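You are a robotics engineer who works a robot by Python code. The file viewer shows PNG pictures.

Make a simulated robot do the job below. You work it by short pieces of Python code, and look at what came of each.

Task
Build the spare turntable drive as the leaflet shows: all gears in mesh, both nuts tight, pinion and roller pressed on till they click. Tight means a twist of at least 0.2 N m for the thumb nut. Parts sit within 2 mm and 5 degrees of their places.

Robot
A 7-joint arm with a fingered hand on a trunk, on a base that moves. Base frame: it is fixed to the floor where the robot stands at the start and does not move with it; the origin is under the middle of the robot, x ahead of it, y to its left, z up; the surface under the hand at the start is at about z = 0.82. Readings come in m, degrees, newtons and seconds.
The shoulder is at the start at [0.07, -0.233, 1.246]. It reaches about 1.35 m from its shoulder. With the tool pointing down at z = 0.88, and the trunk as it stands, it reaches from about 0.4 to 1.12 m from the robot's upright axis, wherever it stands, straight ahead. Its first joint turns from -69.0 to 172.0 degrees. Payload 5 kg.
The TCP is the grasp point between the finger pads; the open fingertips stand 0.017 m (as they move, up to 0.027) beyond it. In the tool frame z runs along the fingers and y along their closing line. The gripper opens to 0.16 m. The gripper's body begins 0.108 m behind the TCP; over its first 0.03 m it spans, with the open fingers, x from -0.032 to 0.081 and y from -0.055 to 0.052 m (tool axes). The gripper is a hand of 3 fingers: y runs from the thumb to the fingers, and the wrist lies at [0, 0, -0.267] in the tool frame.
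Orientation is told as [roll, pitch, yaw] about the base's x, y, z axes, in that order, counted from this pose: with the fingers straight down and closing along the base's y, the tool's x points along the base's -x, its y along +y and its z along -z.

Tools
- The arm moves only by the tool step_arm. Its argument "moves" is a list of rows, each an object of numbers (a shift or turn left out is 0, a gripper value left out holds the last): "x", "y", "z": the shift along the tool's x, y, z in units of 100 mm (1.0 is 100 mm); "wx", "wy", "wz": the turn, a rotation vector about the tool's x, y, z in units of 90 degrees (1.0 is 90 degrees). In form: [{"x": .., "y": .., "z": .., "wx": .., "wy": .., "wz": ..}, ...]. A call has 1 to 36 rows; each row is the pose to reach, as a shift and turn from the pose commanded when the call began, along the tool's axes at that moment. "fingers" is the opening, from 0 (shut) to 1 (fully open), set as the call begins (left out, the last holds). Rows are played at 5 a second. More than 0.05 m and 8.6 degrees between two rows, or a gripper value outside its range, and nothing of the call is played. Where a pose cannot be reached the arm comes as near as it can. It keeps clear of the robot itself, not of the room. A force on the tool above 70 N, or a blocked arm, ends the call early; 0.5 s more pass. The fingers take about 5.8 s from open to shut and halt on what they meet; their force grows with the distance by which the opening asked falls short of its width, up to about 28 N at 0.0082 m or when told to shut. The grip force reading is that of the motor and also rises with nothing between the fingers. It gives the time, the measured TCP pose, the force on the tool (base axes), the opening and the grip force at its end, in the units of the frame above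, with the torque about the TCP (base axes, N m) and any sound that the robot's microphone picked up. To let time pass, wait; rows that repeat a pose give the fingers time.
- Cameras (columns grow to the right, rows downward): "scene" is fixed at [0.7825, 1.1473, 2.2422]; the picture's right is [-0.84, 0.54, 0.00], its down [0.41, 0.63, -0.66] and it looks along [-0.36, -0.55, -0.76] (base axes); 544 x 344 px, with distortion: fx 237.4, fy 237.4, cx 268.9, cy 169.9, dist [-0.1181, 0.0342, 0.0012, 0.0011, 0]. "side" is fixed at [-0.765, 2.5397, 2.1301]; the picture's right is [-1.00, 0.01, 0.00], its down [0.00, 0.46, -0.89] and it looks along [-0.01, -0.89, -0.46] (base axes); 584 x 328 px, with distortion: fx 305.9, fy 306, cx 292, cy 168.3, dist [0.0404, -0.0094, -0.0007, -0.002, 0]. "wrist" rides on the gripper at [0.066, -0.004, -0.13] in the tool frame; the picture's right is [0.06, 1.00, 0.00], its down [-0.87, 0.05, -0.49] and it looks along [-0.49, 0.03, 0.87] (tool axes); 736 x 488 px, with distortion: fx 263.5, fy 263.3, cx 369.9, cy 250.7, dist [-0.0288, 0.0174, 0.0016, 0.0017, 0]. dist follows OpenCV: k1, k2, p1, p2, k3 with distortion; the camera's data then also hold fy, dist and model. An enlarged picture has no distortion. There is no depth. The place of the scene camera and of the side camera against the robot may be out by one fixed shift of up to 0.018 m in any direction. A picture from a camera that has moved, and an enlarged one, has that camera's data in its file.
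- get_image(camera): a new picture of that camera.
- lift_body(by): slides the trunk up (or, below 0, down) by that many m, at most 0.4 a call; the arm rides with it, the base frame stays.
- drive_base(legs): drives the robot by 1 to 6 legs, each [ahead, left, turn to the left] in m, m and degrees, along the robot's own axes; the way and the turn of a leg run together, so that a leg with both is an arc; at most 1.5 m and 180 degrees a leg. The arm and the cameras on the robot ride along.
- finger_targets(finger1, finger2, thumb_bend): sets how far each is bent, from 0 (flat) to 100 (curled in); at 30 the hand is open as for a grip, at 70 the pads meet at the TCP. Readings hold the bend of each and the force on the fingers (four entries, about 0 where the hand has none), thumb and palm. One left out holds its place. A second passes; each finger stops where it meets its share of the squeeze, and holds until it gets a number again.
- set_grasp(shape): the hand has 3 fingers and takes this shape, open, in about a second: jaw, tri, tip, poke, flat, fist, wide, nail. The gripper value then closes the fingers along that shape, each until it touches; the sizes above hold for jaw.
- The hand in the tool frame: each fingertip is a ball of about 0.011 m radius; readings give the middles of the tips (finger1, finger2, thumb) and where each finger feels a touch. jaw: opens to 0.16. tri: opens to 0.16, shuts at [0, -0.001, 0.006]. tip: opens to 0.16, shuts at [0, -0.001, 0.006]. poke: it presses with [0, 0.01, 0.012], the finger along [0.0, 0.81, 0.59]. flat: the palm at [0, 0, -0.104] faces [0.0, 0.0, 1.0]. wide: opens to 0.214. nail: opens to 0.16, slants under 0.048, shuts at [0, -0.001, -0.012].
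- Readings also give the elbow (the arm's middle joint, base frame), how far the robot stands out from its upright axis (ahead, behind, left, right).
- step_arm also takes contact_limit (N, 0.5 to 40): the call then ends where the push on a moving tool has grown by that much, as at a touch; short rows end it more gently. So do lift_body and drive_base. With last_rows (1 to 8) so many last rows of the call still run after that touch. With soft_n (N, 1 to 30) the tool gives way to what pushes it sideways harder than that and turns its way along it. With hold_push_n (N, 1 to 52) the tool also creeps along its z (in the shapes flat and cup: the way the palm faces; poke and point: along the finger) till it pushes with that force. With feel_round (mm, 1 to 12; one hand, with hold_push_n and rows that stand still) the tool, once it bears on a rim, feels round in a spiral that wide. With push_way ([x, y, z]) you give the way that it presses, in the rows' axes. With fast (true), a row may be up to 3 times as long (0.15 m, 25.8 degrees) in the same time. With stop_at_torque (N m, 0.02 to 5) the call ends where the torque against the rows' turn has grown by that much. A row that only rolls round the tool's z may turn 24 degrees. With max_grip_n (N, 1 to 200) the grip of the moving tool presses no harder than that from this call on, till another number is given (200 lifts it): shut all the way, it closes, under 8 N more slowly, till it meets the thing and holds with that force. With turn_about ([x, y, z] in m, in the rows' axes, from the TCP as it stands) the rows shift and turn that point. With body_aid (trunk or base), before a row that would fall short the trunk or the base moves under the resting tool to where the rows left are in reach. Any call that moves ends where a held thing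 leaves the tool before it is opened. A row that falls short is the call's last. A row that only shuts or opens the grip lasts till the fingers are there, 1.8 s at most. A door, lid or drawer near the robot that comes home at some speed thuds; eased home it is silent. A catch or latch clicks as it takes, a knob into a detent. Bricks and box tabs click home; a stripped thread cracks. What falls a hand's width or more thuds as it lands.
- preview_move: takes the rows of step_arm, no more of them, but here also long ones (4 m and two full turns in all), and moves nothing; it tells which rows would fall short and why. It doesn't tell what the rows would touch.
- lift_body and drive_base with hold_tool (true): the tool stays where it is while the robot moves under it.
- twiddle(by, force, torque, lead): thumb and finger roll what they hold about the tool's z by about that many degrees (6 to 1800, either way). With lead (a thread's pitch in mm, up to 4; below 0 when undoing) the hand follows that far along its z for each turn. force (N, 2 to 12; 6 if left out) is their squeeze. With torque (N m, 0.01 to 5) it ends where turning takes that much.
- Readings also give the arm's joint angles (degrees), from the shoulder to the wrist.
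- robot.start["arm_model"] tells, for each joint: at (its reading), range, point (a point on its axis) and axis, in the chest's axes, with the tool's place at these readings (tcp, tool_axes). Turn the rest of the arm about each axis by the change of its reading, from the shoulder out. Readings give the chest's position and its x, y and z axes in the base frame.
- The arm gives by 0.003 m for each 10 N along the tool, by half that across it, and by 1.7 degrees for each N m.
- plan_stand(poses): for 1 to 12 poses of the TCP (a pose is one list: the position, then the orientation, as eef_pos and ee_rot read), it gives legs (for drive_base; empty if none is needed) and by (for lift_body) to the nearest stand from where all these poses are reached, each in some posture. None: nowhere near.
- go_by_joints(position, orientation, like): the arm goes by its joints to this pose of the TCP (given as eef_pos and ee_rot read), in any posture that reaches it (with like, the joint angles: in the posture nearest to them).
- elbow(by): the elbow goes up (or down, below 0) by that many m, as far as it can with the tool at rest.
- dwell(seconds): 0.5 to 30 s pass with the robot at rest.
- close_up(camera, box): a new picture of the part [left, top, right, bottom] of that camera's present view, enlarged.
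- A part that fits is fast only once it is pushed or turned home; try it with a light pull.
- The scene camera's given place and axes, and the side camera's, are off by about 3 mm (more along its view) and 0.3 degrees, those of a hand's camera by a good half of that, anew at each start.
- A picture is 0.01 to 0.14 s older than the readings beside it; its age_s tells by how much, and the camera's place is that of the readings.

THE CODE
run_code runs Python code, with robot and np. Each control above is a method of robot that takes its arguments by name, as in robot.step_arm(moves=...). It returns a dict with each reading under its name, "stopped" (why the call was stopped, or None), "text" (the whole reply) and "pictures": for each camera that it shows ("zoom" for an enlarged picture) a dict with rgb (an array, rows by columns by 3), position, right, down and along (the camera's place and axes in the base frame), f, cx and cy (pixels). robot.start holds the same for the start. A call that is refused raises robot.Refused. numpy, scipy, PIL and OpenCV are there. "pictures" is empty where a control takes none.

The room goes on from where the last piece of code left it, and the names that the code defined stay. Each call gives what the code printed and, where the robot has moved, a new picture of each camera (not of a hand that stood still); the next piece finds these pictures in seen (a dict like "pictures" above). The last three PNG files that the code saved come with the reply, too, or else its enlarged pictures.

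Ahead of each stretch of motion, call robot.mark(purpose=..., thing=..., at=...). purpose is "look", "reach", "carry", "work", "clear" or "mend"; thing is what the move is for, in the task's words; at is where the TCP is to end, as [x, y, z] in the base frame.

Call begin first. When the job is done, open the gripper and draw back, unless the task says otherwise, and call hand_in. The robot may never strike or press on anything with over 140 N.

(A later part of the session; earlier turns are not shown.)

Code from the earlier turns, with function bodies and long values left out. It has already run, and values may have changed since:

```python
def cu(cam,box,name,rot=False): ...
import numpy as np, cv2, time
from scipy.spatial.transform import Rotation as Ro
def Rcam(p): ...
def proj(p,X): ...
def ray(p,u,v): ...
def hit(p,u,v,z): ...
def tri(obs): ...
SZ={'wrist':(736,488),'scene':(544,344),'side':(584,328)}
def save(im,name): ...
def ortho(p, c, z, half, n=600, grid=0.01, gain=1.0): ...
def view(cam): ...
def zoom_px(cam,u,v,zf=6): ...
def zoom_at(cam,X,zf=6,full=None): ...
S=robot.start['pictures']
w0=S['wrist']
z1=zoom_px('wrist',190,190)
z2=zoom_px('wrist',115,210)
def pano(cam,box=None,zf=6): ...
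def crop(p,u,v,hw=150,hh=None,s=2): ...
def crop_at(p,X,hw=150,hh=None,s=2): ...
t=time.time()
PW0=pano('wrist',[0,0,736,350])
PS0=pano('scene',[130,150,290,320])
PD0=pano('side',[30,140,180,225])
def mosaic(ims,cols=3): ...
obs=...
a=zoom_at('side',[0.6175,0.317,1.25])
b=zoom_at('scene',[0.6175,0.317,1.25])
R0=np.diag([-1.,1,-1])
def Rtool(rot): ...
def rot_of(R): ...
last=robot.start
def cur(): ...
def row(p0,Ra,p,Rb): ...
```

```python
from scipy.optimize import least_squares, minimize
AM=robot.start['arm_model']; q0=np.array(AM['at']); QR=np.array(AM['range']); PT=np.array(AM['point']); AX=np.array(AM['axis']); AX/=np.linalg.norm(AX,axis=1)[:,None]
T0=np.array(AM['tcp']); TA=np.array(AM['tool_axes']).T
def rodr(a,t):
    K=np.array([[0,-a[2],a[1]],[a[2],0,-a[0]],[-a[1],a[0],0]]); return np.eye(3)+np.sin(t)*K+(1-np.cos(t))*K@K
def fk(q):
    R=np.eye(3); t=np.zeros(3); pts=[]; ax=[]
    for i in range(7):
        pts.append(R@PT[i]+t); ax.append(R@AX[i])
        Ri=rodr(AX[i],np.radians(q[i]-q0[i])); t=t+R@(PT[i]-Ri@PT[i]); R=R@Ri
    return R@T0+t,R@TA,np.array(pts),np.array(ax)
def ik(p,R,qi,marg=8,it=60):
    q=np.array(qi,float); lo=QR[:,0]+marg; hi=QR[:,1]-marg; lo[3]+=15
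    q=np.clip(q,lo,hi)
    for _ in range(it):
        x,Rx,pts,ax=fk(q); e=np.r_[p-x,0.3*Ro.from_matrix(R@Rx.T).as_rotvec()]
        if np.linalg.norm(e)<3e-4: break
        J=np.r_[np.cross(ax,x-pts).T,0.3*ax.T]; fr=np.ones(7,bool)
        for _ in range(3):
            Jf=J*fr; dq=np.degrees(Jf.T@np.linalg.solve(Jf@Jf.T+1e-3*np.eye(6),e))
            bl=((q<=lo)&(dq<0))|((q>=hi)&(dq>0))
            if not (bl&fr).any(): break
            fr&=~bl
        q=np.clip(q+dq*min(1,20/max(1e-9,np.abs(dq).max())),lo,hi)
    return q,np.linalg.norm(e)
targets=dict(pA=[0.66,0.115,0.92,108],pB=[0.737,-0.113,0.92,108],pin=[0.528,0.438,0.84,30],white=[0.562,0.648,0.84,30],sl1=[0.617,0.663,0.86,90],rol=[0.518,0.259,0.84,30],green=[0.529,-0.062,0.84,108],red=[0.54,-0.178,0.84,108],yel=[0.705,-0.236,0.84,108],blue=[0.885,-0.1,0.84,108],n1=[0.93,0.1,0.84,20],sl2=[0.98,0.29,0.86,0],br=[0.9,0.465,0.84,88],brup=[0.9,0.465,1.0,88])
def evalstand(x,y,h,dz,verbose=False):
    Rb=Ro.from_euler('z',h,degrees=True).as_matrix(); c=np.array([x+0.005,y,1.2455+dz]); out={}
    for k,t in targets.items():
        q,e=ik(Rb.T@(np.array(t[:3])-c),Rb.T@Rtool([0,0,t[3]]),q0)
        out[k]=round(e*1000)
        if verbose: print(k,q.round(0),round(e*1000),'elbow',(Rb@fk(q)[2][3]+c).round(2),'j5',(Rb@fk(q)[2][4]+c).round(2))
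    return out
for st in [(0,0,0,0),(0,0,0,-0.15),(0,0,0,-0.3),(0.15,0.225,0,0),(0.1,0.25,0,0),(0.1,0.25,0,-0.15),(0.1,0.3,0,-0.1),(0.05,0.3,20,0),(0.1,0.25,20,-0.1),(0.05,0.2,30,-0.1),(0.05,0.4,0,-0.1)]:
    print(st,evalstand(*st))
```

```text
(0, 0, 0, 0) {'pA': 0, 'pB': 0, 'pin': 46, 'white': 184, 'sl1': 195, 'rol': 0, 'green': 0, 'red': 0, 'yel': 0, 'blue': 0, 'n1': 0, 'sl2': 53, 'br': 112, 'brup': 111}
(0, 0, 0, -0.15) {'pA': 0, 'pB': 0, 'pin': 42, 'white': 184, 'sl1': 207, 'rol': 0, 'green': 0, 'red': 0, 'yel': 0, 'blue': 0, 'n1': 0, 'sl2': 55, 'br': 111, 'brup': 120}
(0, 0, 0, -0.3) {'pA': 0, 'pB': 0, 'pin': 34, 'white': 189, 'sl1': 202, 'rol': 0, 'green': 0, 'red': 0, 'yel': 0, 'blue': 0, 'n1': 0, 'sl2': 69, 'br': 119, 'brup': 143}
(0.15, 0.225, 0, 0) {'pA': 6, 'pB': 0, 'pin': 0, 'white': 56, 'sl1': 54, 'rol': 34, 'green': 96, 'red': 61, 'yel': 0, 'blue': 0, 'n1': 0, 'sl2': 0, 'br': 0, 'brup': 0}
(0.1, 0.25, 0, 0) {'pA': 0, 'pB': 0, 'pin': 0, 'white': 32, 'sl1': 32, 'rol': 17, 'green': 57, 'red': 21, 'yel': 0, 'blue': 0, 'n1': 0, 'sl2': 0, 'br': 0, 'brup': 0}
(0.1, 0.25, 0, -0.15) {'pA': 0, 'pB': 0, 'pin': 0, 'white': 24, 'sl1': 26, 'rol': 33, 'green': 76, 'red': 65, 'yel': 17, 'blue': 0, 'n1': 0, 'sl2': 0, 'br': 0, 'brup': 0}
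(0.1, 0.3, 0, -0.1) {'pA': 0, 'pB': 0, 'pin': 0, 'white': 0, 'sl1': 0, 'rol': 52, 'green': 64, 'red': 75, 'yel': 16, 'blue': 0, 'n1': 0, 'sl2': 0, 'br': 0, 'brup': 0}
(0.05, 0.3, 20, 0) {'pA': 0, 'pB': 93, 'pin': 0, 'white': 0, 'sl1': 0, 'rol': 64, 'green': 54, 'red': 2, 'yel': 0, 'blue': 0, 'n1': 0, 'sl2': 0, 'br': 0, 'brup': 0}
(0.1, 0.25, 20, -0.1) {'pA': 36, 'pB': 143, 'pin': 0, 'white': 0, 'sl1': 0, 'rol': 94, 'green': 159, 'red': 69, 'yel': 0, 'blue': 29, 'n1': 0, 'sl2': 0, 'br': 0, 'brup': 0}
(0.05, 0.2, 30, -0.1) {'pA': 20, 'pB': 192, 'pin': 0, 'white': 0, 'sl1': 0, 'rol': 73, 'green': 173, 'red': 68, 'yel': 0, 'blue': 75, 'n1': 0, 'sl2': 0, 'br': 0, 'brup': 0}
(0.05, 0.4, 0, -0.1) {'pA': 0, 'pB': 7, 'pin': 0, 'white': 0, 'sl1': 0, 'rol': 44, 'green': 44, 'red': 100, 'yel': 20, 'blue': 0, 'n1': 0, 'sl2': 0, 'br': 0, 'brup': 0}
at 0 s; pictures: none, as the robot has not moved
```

```python
def fkv(Q):
    n=len(Q); R=np.tile(np.eye(3),(n,1,1)); t=np.zeros((n,3)); pts=[];ax=[]
    for i in range(7):
        pts.append(R@PT[i]+t); ax.append(R@AX[i])
        a=AX[i];K=np.array([[0,-a[2],a[1]],[a[2],0,-a[0]],[-a[1],a[0],0]]); th=np.radians(Q[:,i]-q0[i])[:,None,None]
        Ri=np.eye(3)+np.sin(th)*K+(1-np.cos(th))*(K@K)
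        t=t+np.einsum('nij,nj->ni',R,PT[i]-Ri@PT[i]); R=R@Ri
    return R@T0+t,R@TA,np.stack(pts,1),np.stack(ax,1)
def ikv(P,qi,marg=3,it=80):
    n=len(P); lo=QR[:,0]+marg; hi=QR[:,1]-marg; lo[3]+=12; Q=np.clip(np.tile(np.array(qi,float),(n,1)),lo,hi)
    for _ in range(it):
        x,Rx,pts,ax=fkv(Q); z=Rx[:,:,2]; e=np.c_[P-x,0.3*np.cross(z,[0,0,-1.])[:,:2]]
        J=np.concatenate([np.cross(ax,x[:,None]-pts),0.3*ax[:,:,:2]],2).transpose(0,2,1); fr=np.ones((n,7),bool)
        for _ in range(3):
            Jf=J*fr[:,None]; dq=np.degrees((Jf.transpose(0,2,1)@np.linalg.solve(Jf@Jf.transpose(0,2,1)+1e-3*np.eye(5),e[:,:,None]))[:,:,0])
            fr&=~(((Q<=lo)&(dq<0))|((Q>=hi)&(dq>0)))
        Q=np.clip(Q+dq*np.minimum(1,8/np.maximum(1e-9,np.abs(dq).max(1)))[:,None],lo,hi)
    return Q,np.linalg.norm(e,axis=1)
xs=np.arange(1.05,0.3,-0.05); ys=np.arange(0.7,-0.85,-0.05)
for dz in (0.25,0.12,0,-0.15):
    G=np.array([[x,y,0.86-1.2455-dz] for x in xs for y in ys])
    Q,e=ikv(G,q0); Q2,e2=ikv(G,[100,30,-90,90,-60,10,0]); Q3,e3=ikv(G,[40,20,0,60,0,70,0])
    ok=((e<1e-3)*1+(e2<1e-3)*2+(e3<1e-3)*4).reshape(len(xs),-1)
    print('dz',dz,' y from 0.7 to -0.8')
    for x,r in zip(xs,ok): print('%.2f '%x,''.join('.1234567'[k] for k in r[:14]),''.join('.1234567'[k] for k in r[14:]))
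```

```text
dz 0.25  y from 0.7 to -0.8
1.05  .............. .................
1.00  .............. 77777777777......
0.95  ...........777 77777777777777...
0.90  ..........7777 7777777777777777.
0.85  .........77777 77777777777777777
0.80  ........777777 77777777777777777
0.75  .......7777777 77777777777777777
0.70  .......7777777 77777777777777777
0.65  ......77777777 77777777777777777
0.60  ......77777777 77777777777777777
0.55  ......77777777 77777777777777777
0.50  ......77777777 77777777777777777
0.45  ......77777777 77777777777777777
0.40  .......7777777 77777777777777777
0.35  .......7777777 77777777777777777
dz 0.12  y from 0.7 to -0.8
1.05  .............. .77777777........
1.00  ............77 7777777777777....
0.95  ..........7777 777777777777737..
0.90  .........77777 77777777777777777
0.85  ........777777 77777777777777777
0.80  .......7777777 77777777777777777
0.75  .......7777777 77777777777777777
0.70  .......7777777 77777777777777777
0.65  ......77777777 77777777777777777
0.60  ......77777777 77777777777777777
0.55  ......77777777 77777777777777777
0.50  ......77777777 77777777777777777
0.45  .......7777777 77777777777777777
0.40  .......7777777 777.....777777777
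0.35  ........777777 7........37777777
dz 0  y from 0.7 to -0.8
1.05  .............. 7777777777.......
1.00  ...........777 7777777777777....
0.95  ..........7777 777777777777777..
0.90  .........77777 77777777777777777
0.85  ........777777 77777777777777777
0.80  .......7777777 77777777777777777
0.75  .......7777777 77777777777777777
0.70  ......77777777 77777777777777777
0.65  ......77777777 77777777777777777
0.60  ......77777777 77777777777777777
0.55  ......77777777 77777777777777444
0.50  ......77777777 77777777777746666
0.45  .......7777777 77......774666777
0.40  .......7777777 ..........4667777
0.35  .......777777. ...........677737
dz -0.15  y from 0.7 to -0.8
1.05  .............. .77777777........
1.00  ............77 777777777777.....
0.95  ..........7777 77777777777777...
0.90  .........77777 7777777777777777.
0.85  ........777777 77777777777777777
0.80  .......7777777 77777777777777777
0.75  .......7777777 77777777777777777
0.70  ......77777777 77777777777777744
0.65  ......77777777 77777777777774444
0.60  ......77777777 77777777777444444
0.55  ......77777777 77777777774444444
0.50  ......77777777 77777777774444444
0.45  ......77777777 7........44444...
0.40  .......7777777 ...........4.....
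0.35  .......777777. ................4
at 0 s; pictures: none, as the robot has not moved
```

```python
for st in [(0.04,0.32,0,0.12),(0.05,0.33,0,0.15),(0.03,0.33,0,0.15),(0.06,0.33,0,0.18)]:
    print(st,evalstand(*st))
evalstand(0.05,0.33,0,0.15,True)
```

```text
(0.04, 0.32, 0, 0.12) {'pA': 0, 'pB': 0, 'pin': 0, 'white': 0, 'sl1': 0, 'rol': 0, 'green': 0, 'red': 0, 'yel': 0, 'blue': 0, 'n1': 0, 'sl2': 0, 'br': 0, 'brup': 0}
(0.05, 0.33, 0, 0.15) {'pA': 0, 'pB': 0, 'pin': 0, 'white': 0, 'sl1': 0, 'rol': 0, 'green': 0, 'red': 0, 'yel': 0, 'blue': 0, 'n1': 0, 'sl2': 0, 'br': 0, 'brup': 0}
(0.03, 0.33, 0, 0.15) {'pA': 0, 'pB': 0, 'pin': 0, 'white': 0, 'sl1': 0, 'rol': 0, 'green': 0, 'red': 0, 'yel': 0, 'blue': 0, 'n1': 0, 'sl2': 0, 'br': 0, 'brup': 0}
(0.06, 0.33, 0, 0.18) {'pA': 0, 'pB': 0, 'pin': 0, 'white': 0, 'sl1': 0, 'rol': 0, 'green': 0, 'red': 0, 'yel': 0, 'blue': 0, 'n1': 0, 'sl2': 0, 'br': 0, 'brup': 0}
pA [ 106.   39. -130.  122.  -59.   -3.  -31.] 0 elbow [ 0.56 -0.23  1.5 ] j5 [0.67 0.11 1.28]
pB [ 109.   56. -134.  107.  -61.    3.  -60.] 0 elbow [ 0.45 -0.35  1.49] j5 [ 0.73 -0.11  1.28]
pin [  92.    3. -120.  118.  -62.  -11.   81.] 0 elbow [0.68 0.1  1.4 ] j5 [0.55 0.44 1.2 ]
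white [  90.  -15. -116.   94.  -64.   -1.   79.] 0 elbow [0.65 0.28 1.39] j5 [0.56 0.65 1.2 ]
sl1 [  91.  -15. -114.   88.  -65.    3.   13.] 0 elbow [0.65 0.28 1.4 ] j5 [0.61 0.66 1.22]
rol [  91.   24. -123.  130.  -64.  -19.   71.] 0 elbow [ 0.65 -0.1   1.39] j5 [0.55 0.26 1.2 ]
green [  97.   66. -130.  129.  -61.  -18.  -51.] 0 elbow [ 0.38 -0.4   1.4 ] j5 [ 0.55 -0.08  1.2 ]
red [ 100.   77. -130.  122.  -62.  -14.  -68.] 0 elbow [ 0.27 -0.44  1.4 ] j5 [ 0.55 -0.19  1.2 ]
yel [ 103.   64. -135.  100.  -57.    1.  -75.] 0 elbow [ 0.39 -0.4   1.43] j5 [ 0.7  -0.24  1.2 ]
blue [ 101.   39. -139.   82.  -49.   14.  -63.] 0 elbow [ 0.57 -0.24  1.46] j5 [ 0.87 -0.08  1.2 ]
n1 [  95.   26. -126.   78.  -57.   11.   33.] 0 elbow [ 0.64 -0.13  1.42] j5 [0.92 0.11 1.2 ]
sl2 [  93.    9. -123.   63.  -61.   17.   58.] 0 elbow [0.68 0.04 1.4 ] j5 [0.96 0.3  1.22]
br [  98.   -6. -136.   69.  -47.   23.   -7.] 0 elbow [0.67 0.19 1.45] j5 [0.86 0.47 1.19]
brup [ 109.   -3. -130.   76.  -53.   28.   -6.] 0 elbow [0.66 0.16 1.56] j5 [0.86 0.47 1.35]
at 0 s; pictures: none, as the robot has not moved
```

```python
def show(r):
    global last
    last=r
    print('t',r['time'],'pos',r['eef_pos'],'rot',r['ee_rot'],'F',r['contact_force'],'T',r['wrist_torque'],'open',r['opening'],'grip',r['gripper_force'],'STOP:',r['stopped'])
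    return r
robot.mark(purpose='reach',thing='pinion',at=[0.528,0.438,0.84])
r=show(robot.drive_base(legs=[[0.04,0.33,0]],hold_tool=True)); print(r['text'])
r=show(robot.lift_body(by=0.12,hold_tool=True)); print(r['text'])
```

```text
t 7.4 pos [0.6168, 0.3093, 1.1461] rot [0.1, 0.1, -0.5] F [-0.6, 1.2, 0.0] T [-0.03, 0.04, 0.02] open 0.1599 grip 0.1 STOP: None
time: 7.4
eef_pos: [0.6168, 0.3093, 1.1461]
ee_rot: [0.1, 0.1, -0.5]
contact_force: [-0.6, 1.2, 0.0]
wrist_torque: [-0.03, 0.04, 0.02]
opening: 0.1599
gripper_force: 0.1
shape: jaw
bend: [30.0, 30.0, 30.0]
finger forces: [0.0, 0.1, 0.0, 0.0, 0.1, 0.0]
fingertips: [[0.0143, 0.0901, 0.0062], [-0.0149, 0.0909, 0.0057], [0.0, -0.0921, 0.0051]]
joint angles: [121.6, 25.5, -93.2, 121.0, -84.0, 29.6, 96.2]
elbow: [0.5527, -0.1159, 1.5179]
trunk travel left (down, up): [-0.637, 0.303]
robot x, y, heading: [0.0393, 0.3273, -0.3]
stands out: [0.633, 0.28, 0.28, 0.52]
chest position: [0.0447, 0.3238, 1.2464]
chest axes: [[1.0, -0.0063, -0.0041], [0.0063, 1.0, 0.0029], [0.0041, -0.0029, 1.0]]
t 9.8 pos [0.6172, 0.3102, 1.1463] rot [0.1, 0.1, -0.5] F [-0.6, -0.2, 0.1] T [0.01, -0.03, -0.01] open 0.1599 grip 0.0 STOP: None
time: 9.8
eef_pos: [0.6172, 0.3102, 1.1463]
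ee_rot: [0.1, 0.1, -0.5]
contact_force: [-0.6, -0.2, 0.1]
wrist_torque: [0.01, -0.03, -0.01]
opening: 0.1599
gripper_force: 0.0
shape: jaw
bend: [30.0, 30.0, 30.0]
finger forces: [0.1, 0.0, 0.1, 0.0, 0.0, 0.0]
fingertips: [[0.0143, 0.0901, 0.0062], [-0.0149, 0.0909, 0.0057], [0.0, -0.0921, 0.0051]]
joint angles: [113.5, 24.9, -98.4, 124.6, -79.2, 18.2, 99.8]
elbow: [0.5926, -0.1141, 1.5695]
trunk travel left (down, up): [-0.757, 0.183]
robot x, y, heading: [0.0392, 0.3272, -0.3]
stands out: [0.649, 0.28, 0.28, 0.519]
chest position: [0.0462, 0.3237, 1.3652]
chest axes: [[1.0, -0.0063, -0.0043], [0.0063, 1.0, 0.0027], [0.0043, -0.0028, 1.0]]
at 10 s; pictures: scene, wrist, side
```

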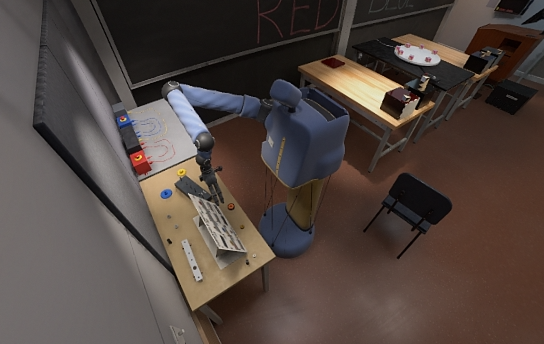

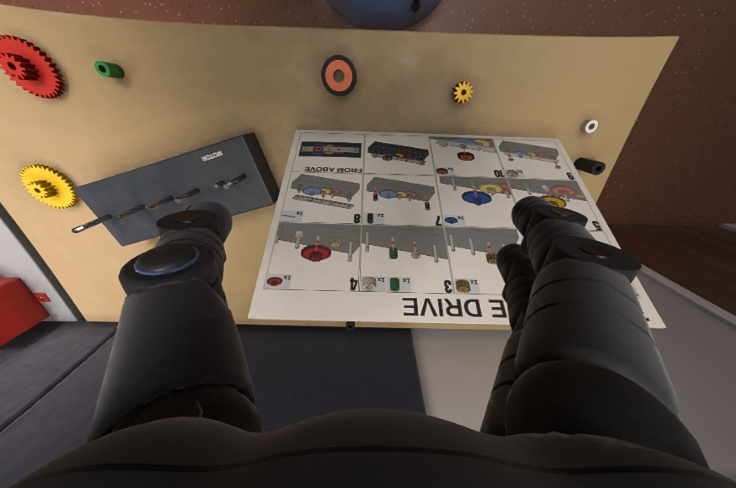

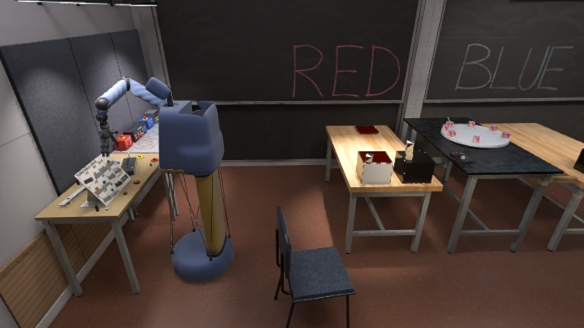

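```python
w1=seen['wrist']
print(hit(w1,463,92,.84),hit(w0,459,91,.84),hit(w1,339,75,.835),hit(w0,335,74,.835))
from scipy.ndimage import gaussian_filter1d
def plan(wps,step=0.032,astep=7.0,rnd=0.02,ramp=3):
    # wps: list of (pos, rot) ; rot = yaw or [r,p,y] or None (spread along the way)
    p0,Ra=cur(); e0=np.array(last['ee_rot'],float)
    P=[p0]+[np.array(w[0],float) for w in wps]
    E=[e0]+[None if w[1] is None else (np.array([0,0,w[1]],float) if np.isscalar(w[1]) else np.array(w[1],float)) for w in wps]
    if E[-1] is None: E[-1]=[e for e in E if e is not None][-1]
    s=np.r_[0,np.cumsum([max(1e-5,np.linalg.norm(P[i+1]-P[i])) for i in range(len(wps))])]
    kn=[i for i,e in enumerate(E) if e is not None]
    for a,b in zip(kn[:-1],kn[1:]): E[b]=E[b].copy(); E[b][2]=E[a][2]+(E[b][2]-E[a][2]+180)%360-180
    E=np.array([np.interp(s,s[kn],[E[i][j] for i in kn]) for j in range(3)]).T
    X=np.c_[np.array(P),E*step/astep]
    L=np.r_[0,np.cumsum(np.maximum(1e-6,np.maximum(np.linalg.norm(np.diff(X[:,:3],axis=0),axis=1),np.linalg.norm(np.diff(X[:,3:],axis=0),axis=1))))]
    u=np.linspace(0,L[-1],600); D=np.array([np.interp(u,L,X[:,j]) for j in range(6)]).T
    if len(wps)>1 and rnd>0:
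        ext=np.r_[2*D[0]-D[:0:-1],D,2*D[-1]-D[-2::-1]]; D=gaussian_filter1d(ext,min(100,rnd/(u[1]-u[0])),axis=0)[599:1199]
    n=1
    while True:
        v=np.array([min(1,(i+1)/(ramp+0.),(n-i)/(ramp+0.)) for i in range(n)])
        if v.sum()*step>=L[-1]: break
        n+=1
    ss=np.cumsum(v)/v.sum()*L[-1]
    Y=np.array([np.interp(ss,u,D[:,j]) for j in range(6)]).T; Y[:,3:]*=astep/step
    return [row(p0,Ra,y[:3],Rtool(y[3:])) for y in Y],Y
def go(wps,opening=None,step=0.032,astep=7.0,rnd=0.02,ramp=3,check=True,**kw):
    rows,Y=plan(wps,step,astep,rnd,ramp)
    while len(rows)>36:
        step*=1.05; astep=min(8.4,astep*1.05); rows,Y=plan(wps,step,astep,rnd,ramp)
    if check:
        pv=robot.preview_move(moves=rows); 
        if check=='only': print(len(rows),pv['text']); return Y
        if not PV_OK(pv): print(pv['text']); raise RuntimeError('preview')
    if opening is not None: kw['fingers']=float(opening/0.16)
    return show(robot.step_arm(moves=rows,**kw))
rows,Y=plan([([0.528,0.438,0.97],30),([0.528,0.438,0.90],30)])
print(Y); pv=robot.preview_move(moves=rows); print({k:v for k,v in pv.items() if k!='pictures'})
```

```text
[0.5282 0.4392 0.84  ] [0.5276 0.4372 0.84  ] [0.5172 0.2609 0.835 ] [0.5178 0.2592 0.835 ]
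[[ 0.6133  0.3157  1.1387  0.0957  0.0957  0.8191]
 [ 0.6056  0.3268  1.1234  0.087   0.087   3.4573]
 [ 0.5941  0.3434  1.1006  0.0741  0.0741  7.4146]
 [ 0.5825  0.3599  1.0777  0.0611  0.0611 11.3719]
 [ 0.5709  0.3765  1.0548  0.0481  0.0481 15.3292]
 [ 0.5593  0.3931  1.0319  0.0351  0.0351 19.2866]
 [ 0.5478  0.4097  1.009   0.0222  0.0222 23.2403]
 [ 0.5367  0.4255  0.9858  0.0098  0.0098 27.0162]
 [ 0.5296  0.4357  0.96    0.0018  0.0018 29.4437]
 [ 0.5281  0.4379  0.9305  0.0001  0.0001 29.9765]
 [ 0.528   0.438   0.9102  0.      0.     29.9991]
 [ 0.528   0.438   0.9     0.      0.     30.    ]]
{'stopped': None, 'text': 'every row is in reach\nfingertips at the last pose, as now bent (base frame): [[0.468, 0.509, 0.896], [0.494, 0.524, 0.896], [0.573, 0.359, 0.897]]', 'every row is in reach': '', 'fingertips at the last pose, as now bent (base frame)': [[0.468, 0.509, 0.896], [0.494, 0.524, 0.896], [0.573, 0.359, 0.897]]}
at 10 s; pictures: scene, wrist, side
```

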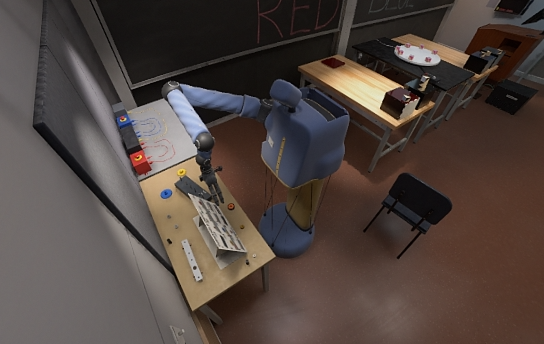

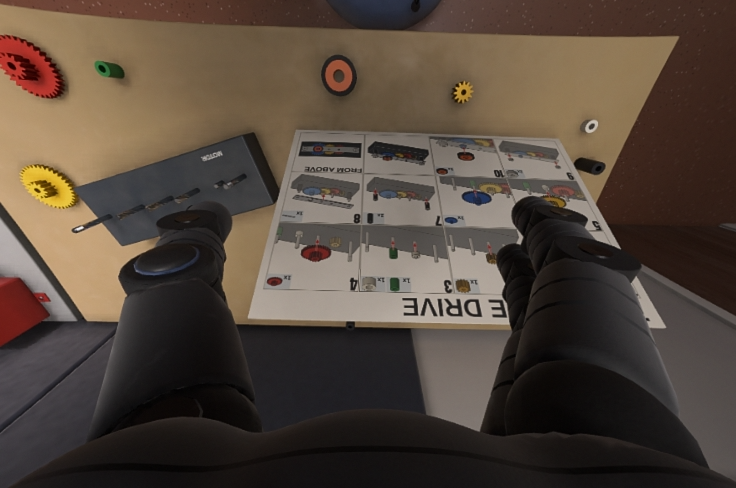

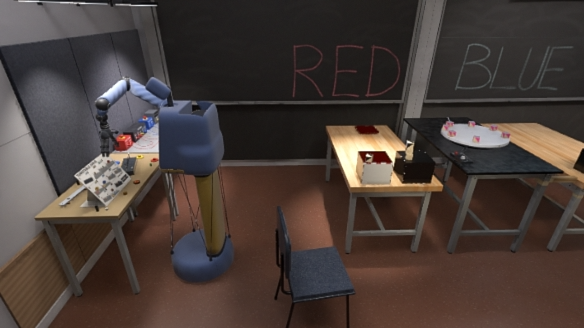

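```python
PV_OK=lambda pv:'every row is in reach' in pv['text']
VIEWS={}
def snap(name,box=[0,0,736,400],zf=6):
    P=pano('wrist',box,zf); P['tcp'],P['Rt']=cur(); P['tips']=np.array(last['fingertips']); P['q']=last['joint angles']; VIEWS[name]=P; return P
PW0['tcp']=np.array(robot.start['eef_pos']); PW0['Rt']=Rtool(robot.start['ee_rot']); VIEWS['w0']=PW0
PW1=snap('w1',[0,0,736,350])
r=show(robot.set_grasp(shape='tip')); print(r['fingertips'])
r=go([([0.528,0.438,0.97],30),([0.528,0.438,0.90],30)],opening=0.05,step=0.028); print(r['text'])
```

```text
t 10.7 pos [0.6172, 0.3102, 1.1467] rot [0.0, 0.0, -0.2] F [0.8, 0.0, -0.1] T [0.02, -0.01, -0.01] open 0.1599 grip 0.0 STOP: None
[[0.0143, 0.0901, 0.0062], [-0.0149, 0.0909, 0.0057], [0.0, -0.0921, 0.0051]]
t 13.8 pos [0.5275, 0.438, 0.9014] rot [0.2, 0.3, 29.6] F [-0.2, -0.3, 0.3] T [-0.01, 0.04, 0.02] open 0.0487 grip 0.0 STOP: None
time: 13.8
eef_pos: [0.5275, 0.438, 0.9014]
ee_rot: [0.2, 0.3, 29.6]
contact_force: [-0.2, -0.3, 0.3]
wrist_torque: [-0.01, 0.04, 0.02]
opening: 0.0487
gripper_force: 0.0
shape: tip
bend: [58.0, 58.0, 58.0]
finger forces: [0.0, 0.0, 0.0, 0.0, 0.0, 0.0]
fingertips: [[0.0147, 0.0351, 0.0062], [-0.0155, 0.0356, 0.0057], [-0.0002, -0.0374, 0.0049]]
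joint angles: [99.2, 4.5, -113.7, 122.1, -65.8, -4.0, 84.9]
elbow: [0.6651, 0.0818, 1.4431]
joints allow a turn about the tool's z of: [90.0, -260.0]
trunk travel left (down, up): [-0.757, 0.183]
robot x, y, heading: [0.0392, 0.3272, -0.3]
stands out: [0.72, 0.28, 0.28, 0.342]
chest position: [0.0449, 0.3259, 1.366]
chest axes: [[1.0, -0.0062, -0.0044], [0.0062, 1.0, 0.0014], [0.0044, -0.0014, 1.0]]
at 14 s; pictures: scene, wrist, side, 114_zoom.png, 115_zoom.png, 116_zoom.png
```

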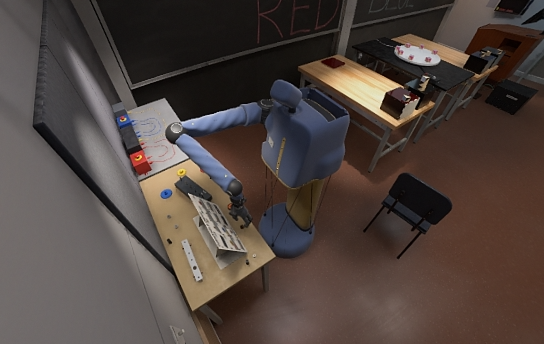

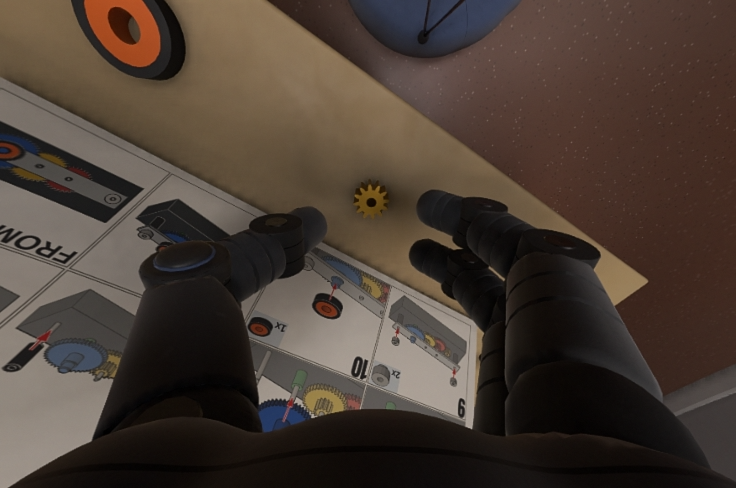

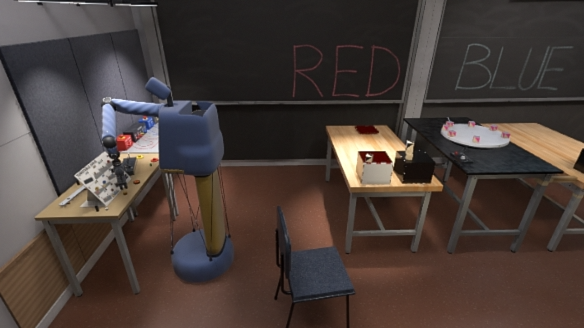

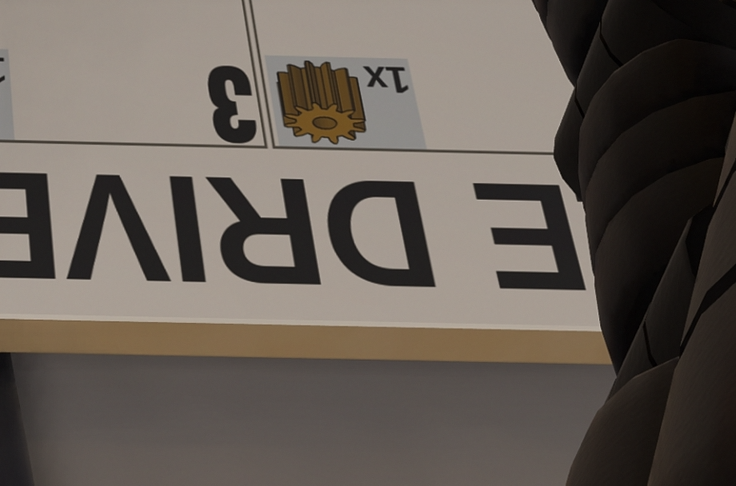

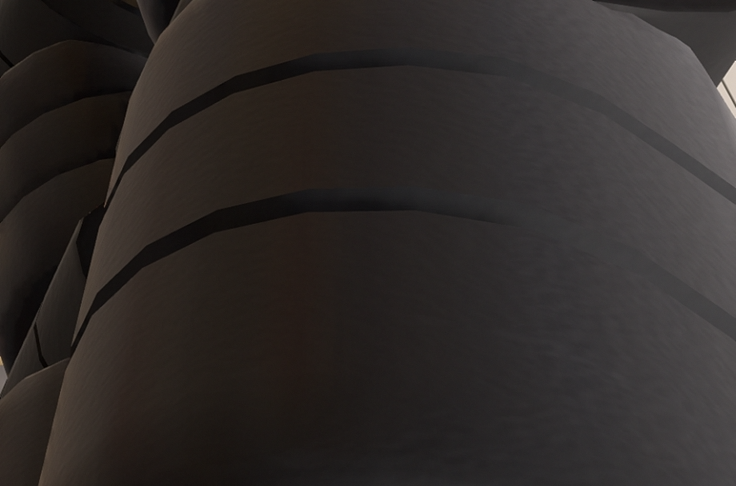

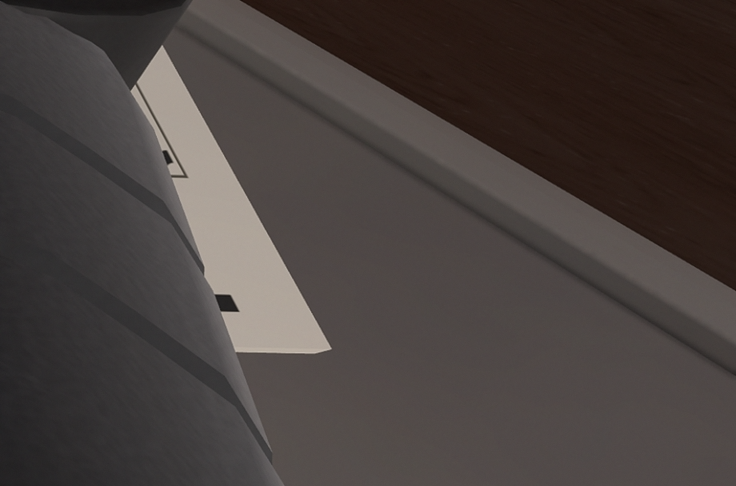

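```python
PW2=snap('w2',[0,0,736,400])
from scipy.ndimage import map_coordinates
def circ(p,c,r,tol=0.0015,sign=0,ang=None,R=np.eye(3),its=3,fixr=False,ch=None):
    # fit a circle lying in plane through c with axes R[:,0],R[:,1]
    c=np.array(c,float); A=np.radians(np.arange(0,360,3) if ang is None else np.array(ang))
    uv0=proj(p,c); m=int(np.abs(proj(p,c+np.array([[1,1,0],[1,-1,0],[-1,1,0],[-1,-1,0]])@R.T*(r+3*tol))-uv0).max())+8
    q=crop(p,round(uv0[0]),round(uv0[1]),m,m,1); im=cv2.GaussianBlur(q['rgb'].astype(np.float32),(0,0),1.0)
    for it in range(its):
        rr=np.linspace(max(1e-4,r-tol),r+tol,61); D=np.c_[np.cos(A),np.sin(A),0*A]@R.T
        X=c+D[:,None]*rr[None,:,None]; uv=proj(q,X.reshape(-1,3))
        v=np.stack([map_coordinates(im[:,:,k],[uv[:,1],uv[:,0]],order=1).reshape(len(A),-1) for k in range(3)],-1)
        g=gaussian_filter1d(v,1.5,axis=1,order=1,mode='nearest')
        g=(g@np.array(ch,float)) if ch is not None else (np.linalg.norm(g,axis=2) if sign==0 else sign*g.sum(2))
        k=g[:,2:-2].argmax(1)+2; rad=rr[k]; pts=np.c_[rad*np.cos(A),rad*np.sin(A)]
        f=least_squares(lambda x:(np.linalg.norm(pts-x[:2],axis=1)-(r if fixr else x[2]))*1000,[0,0,r],loss='cauchy',f_scale=0.08,x_scale=1e-3)
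        c=c+R[:,:2]@f.x[:2]; r=r if fixr else f.x[2]; tol=max(tol*0.6,0.0005)
    return c,r,float(np.mean(np.abs(f.fun)<0.15))
def bright(im,g=0.6): return (255*(im/255.)**g).astype(np.uint8)
save(mosaic([bright(ortho(P,[0.528,0.438],0.838,0.025,400,0.01)) for P in (PW0,PW1,PW2)]+[bright(ortho(P,[0.517,0.26],0.832,0.035,400,0.01)) for P in (PW0,PW1,PW2)]),'a.png')
save(bright(crop_at(PW2,[0.528,0.438,0.88],700,450,0.8)['rgb']),'b.png')
a=zoom_at('side',[0.528,0.438,0.95]); b=zoom_at('scene',[0.528,0.438,0.95])
save(bright(mosaic([cv2.resize(a['rgb'],None,fx=2,fy=2,interpolation=cv2.INTER_CUBIC)[:,300:900],cv2.resize(b['rgb'],None,fx=2,fy=2,interpolation=cv2.INTER_CUBIC)[:,250:850]],2)),'c.png')
```

```text
at 14 s; pictures: a.png, b.png, c.png
```

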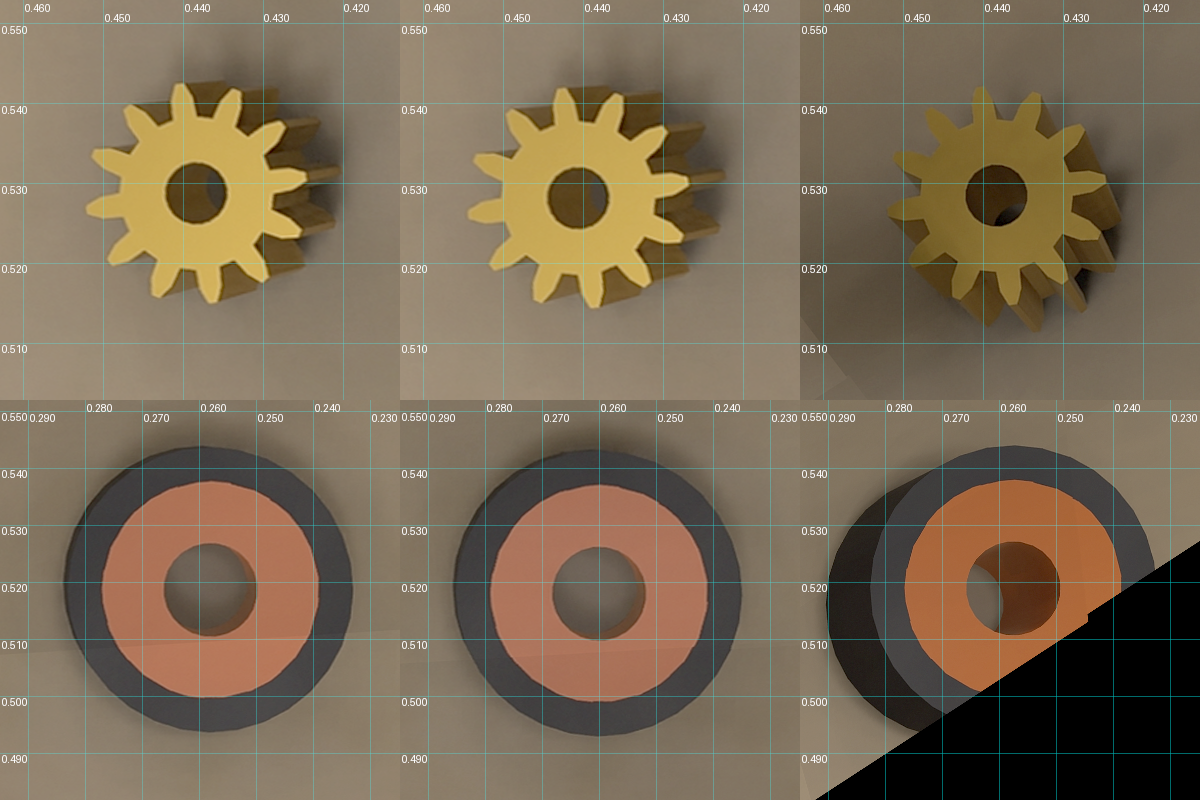

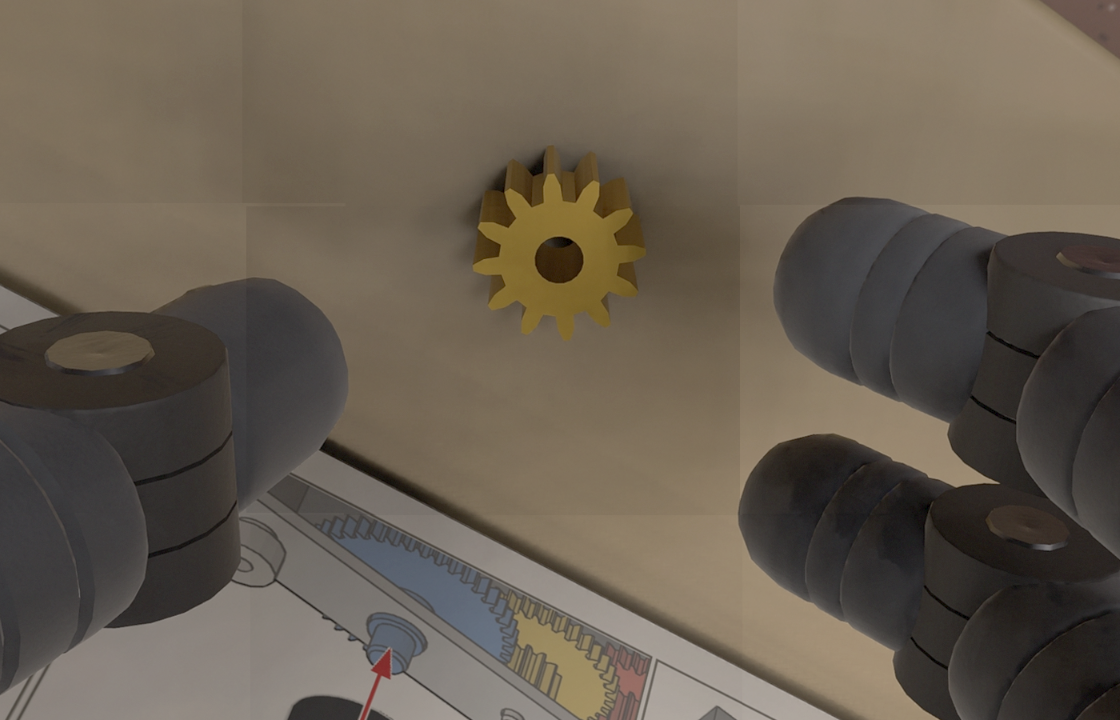

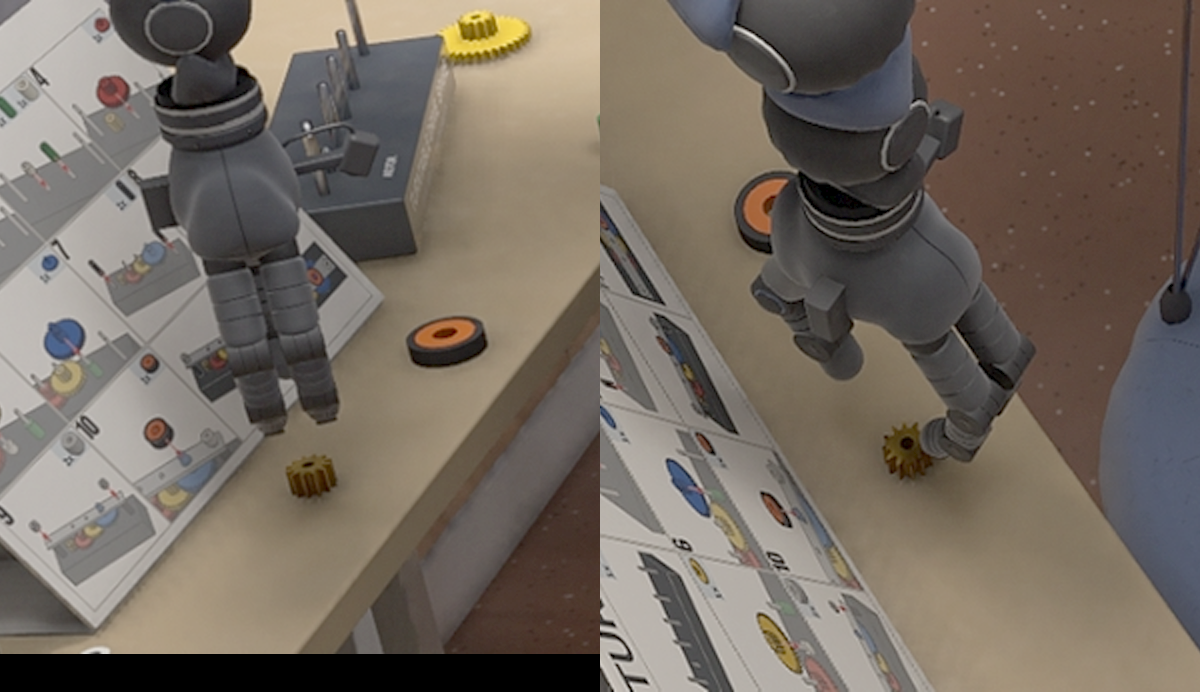

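```python
for P in (PW0,PW1,PW2): print(circ(P,[0.5285,0.4384+(0.002 if P is PW1 else 0),0.838],0.0039),circ(P,[0.5188,0.258+(0.002 if P is PW1 else 0),0.832],0.019))
def goff(R): 
    d=R+0.011; return np.array([-0.0003,(d-np.sqrt(d*d-0.015**2))/2-0.001,0])
def gpos(c,R,yaw,z): 
    p=np.array([c[0],c[1],z])-Rtool([0,0,yaw])@goff(R); return p
def fing(r): print('tips',r['fingertips'],'ff',r['finger forces'],{k:v for k,v in r.items() if k not in robot.start and k!='pictures' and 'joints allow' not in k})
def grip(n=200,rows=2,**kw):
    r=show(robot.step_arm(moves=[{}]*rows,fingers=0.0,max_grip_n=n,**kw)); fing(r); return r
g=gpos([0.5285,0.4384],0.0137,30,0.840)
robot.mark(purpose='reach',thing='pinion',at=g.tolist())
r=go([(g,30)],step=0.018); fing(r)
z=zoom_px('wrist',370,235,3); save(bright(z['rgb']),'a.png')
```

```text
(array([0.5288, 0.4385, 0.838 ]), np.float64(0.0038631650475167635), 1.0) (array([0.5188, 0.2581, 0.832 ]), np.float64(0.018952733859023595), 0.9833333333333333)
(array([0.5282, 0.4407, 0.838 ]), np.float64(0.003883552218898814), 1.0) (array([0.5181, 0.2601, 0.832 ]), np.float64(0.018997632453063826), 0.9666666666666667)
(array([0.5285, 0.4384, 0.838 ]), np.float64(0.003870307817850409), 1.0) (array([0.5191, 0.2577, 0.832 ]), np.float64(0.01895146986958879), 0.6583333333333333)
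t 16.1 pos [0.5283, 0.4383, 0.8402] rot [0.0, -0.4, 30.0] F [-0.1, 0.2, -0.4] T [0.01, 0.02, 0.02] open 0.0489 grip 0.1 STOP: None
tips [[0.0147, 0.0351, 0.0062], [-0.0155, 0.0356, 0.0057], [-0.0002, -0.0374, 0.0049]] ff [0.1, 0.1, 0.0, 0.0, 0.0, 0.1] {}
at 16 s; pictures: scene, wrist, side, a.png
```

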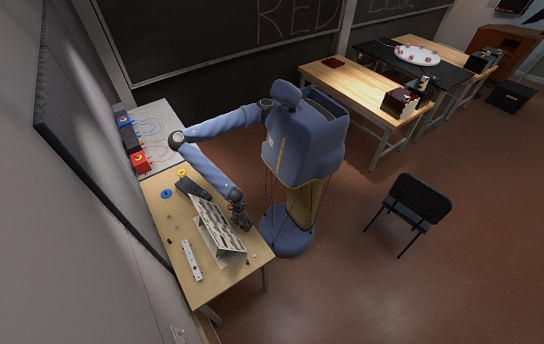

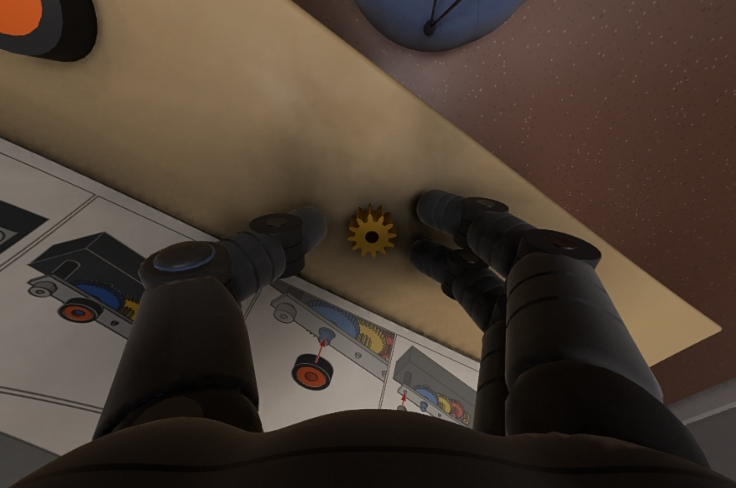

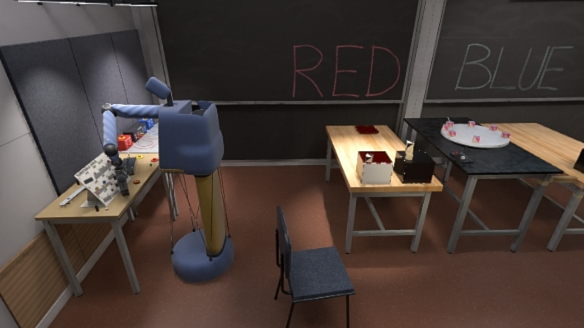

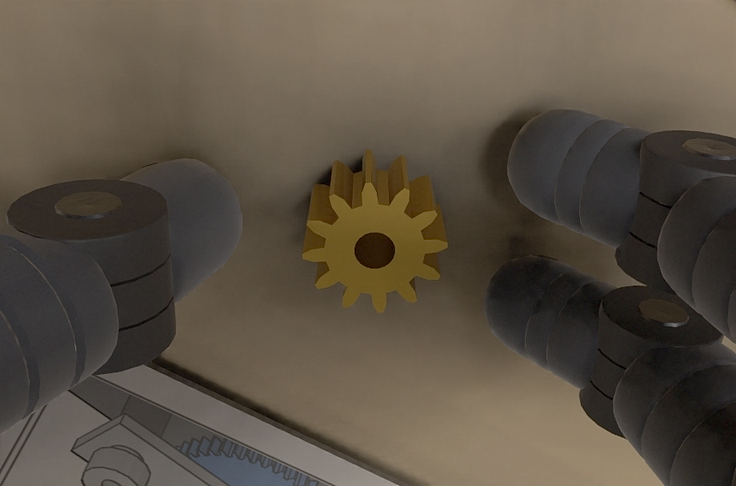

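```python
PW3=snap('w3',[0,0,736,400])
print(circ(PW3,[0.5285,0.4384,0.838],0.0039))
r=grip(20,4); print(r['text'])
def zs(name=None,u=370,v=235,zf=6):
    z=zoom_px('wrist',u,v,zf); z['tcp'],z['Rt']=cur(); z['tips']=np.array(last['fingertips'])
    if name: VIEWS[name]=z
    return z
z=zs('pin_grip'); save(bright(z['rgb']),'a.png')
```

```text
(array([0.5281, 0.4397, 0.838 ]), np.float64(0.0038727151735727244), 1.0)
t 18.7 pos [0.5284, 0.4382, 0.84] rot [0.0, -0.4, 30.0] F [0.1, 0.1, -0.6] T [0.02, -0.02, 0.03] open 0.0166 grip 14.1 STOP: None
tips [[0.0148, 0.0153, 0.0059], [-0.0157, 0.0212, 0.0061], [0.0001, -0.0192, 0.0042]] ff [5.2, 7.7, 0.0, 0.0, 12.3, 0.0] {'mean force': [0.08, 0.02, 0.14], 'touch': [[0.0083, 0.0087, 0.006], [-0.0107, 0.0147, 0.0062], [-0.0001, -0.0109, 0.0048]]}
time: 18.7
eef_pos: [0.5284, 0.4382, 0.84]
ee_rot: [0.0, -0.4, 30.0]
contact_force: [0.1, 0.1, -0.6]
mean force: [0.08, 0.02, 0.14]
wrist_torque: [0.02, -0.02, 0.03]
opening: 0.0166
gripper_force: 14.1
shape: tip
bend: [68.0, 65.0, 66.0]
finger forces: [5.2, 7.7, 0.0, 0.0, 12.3, 0.0]
fingertips: [[0.0148, 0.0153, 0.0059], [-0.0157, 0.0212, 0.0061], [0.0001, -0.0192, 0.0042]]
touch: [[0.0083, 0.0087, 0.006], [-0.0107, 0.0147, 0.0062], [-0.0001, -0.0109, 0.0048]]
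joint angles: [94.4, 3.4, -117.8, 119.0, -63.7, -9.5, 82.1]
elbow: [0.672, 0.088, 1.3949]
joints allow a turn about the tool's z of: [90.0, -260.0]
trunk travel left (down, up): [-0.757, 0.183]
robot x, y, heading: [0.0393, 0.3272, -0.3]
stands out: [0.72, 0.28, 0.28, 0.333]
chest position: [0.0458, 0.3267, 1.3677]
chest axes: [[1.0, -0.0063, -0.0045], [0.0063, 1.0, 0.0014], [0.0045, -0.0015, 1.0]]
at 19 s; pictures: scene, wrist, side, a.png
```

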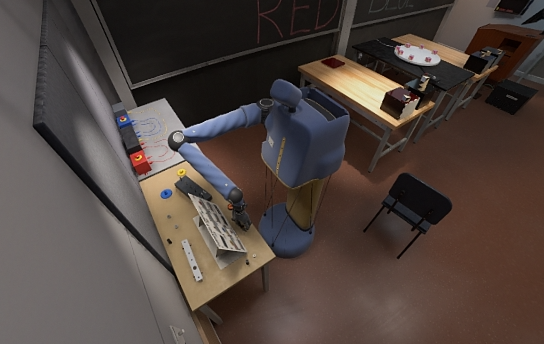

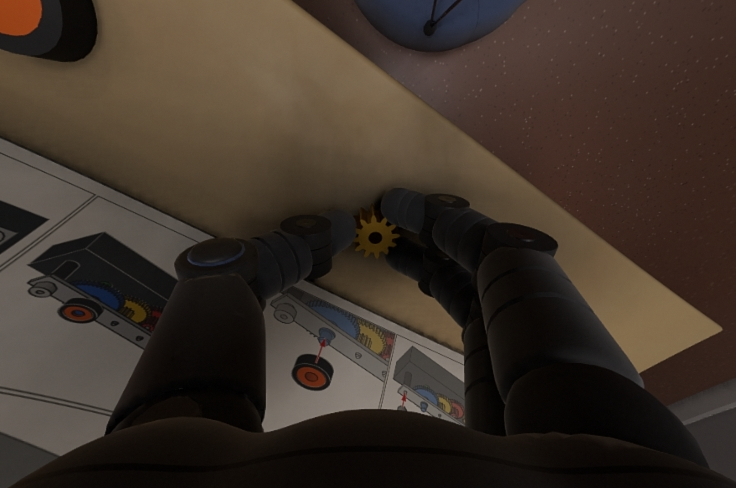

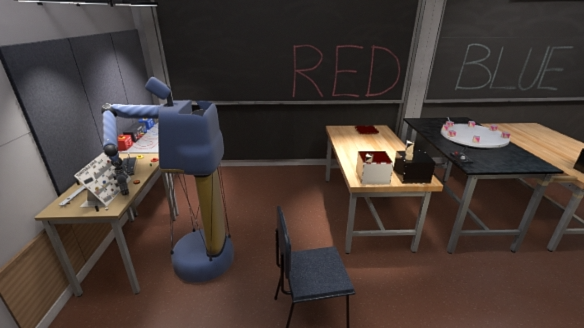

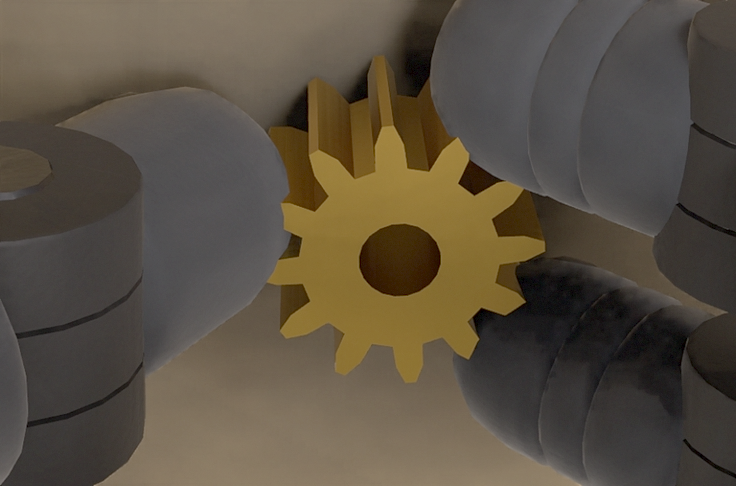

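```python
def intool(z,X): return z['Rt'].T@(np.array(X)-z['tcp'])
c=circ(z,[0.527,0.441,0.838],0.0039,tol=0.002); print(c,intool(z,c[0]))
YAW=108.7
robot.mark(purpose='carry',thing='pinion',at=[0.675,0.072,0.90])
r=go([([0.528,0.438,0.90],None),([0.54,0.22,0.975],None),([0.60,0.10,0.985],None),([0.675,0.072,0.965],YAW)]); fing(r)
PW4=snap('w4',[0,0,736,400])
save(bright(cv2.resize(PW4['rgb'],None,fx=0.3,fy=0.3,interpolation=cv2.INTER_AREA)),'a.png')
```

```text
(array([0.5275, 0.4414, 0.838 ]), np.float64(0.003869557887645149), 1.0) [-0.0007  0.0032  0.002 ]
t 22.9 pos [0.6767, 0.0729, 0.9665] rot [0.2, 0.3, 108.5] F [-0.7, -0.6, -0.4] T [0.0, 0.04, -0.01] open 0.0155 grip 20.2 STOP: None
tips [[0.0151, 0.0141, 0.0059], [-0.0157, 0.0212, 0.0061], [0.0001, -0.0192, 0.0042]] ff [8.1, 11.5, 0.0, 0.1, 18.5, 0.1] {'touch': [[0.0102, 0.0095, 0.006], [-0.0114, 0.0131, 0.0064], [0.0004, -0.0113, 0.0051]]}
at 23 s; pictures: scene, wrist, side, a.png
```

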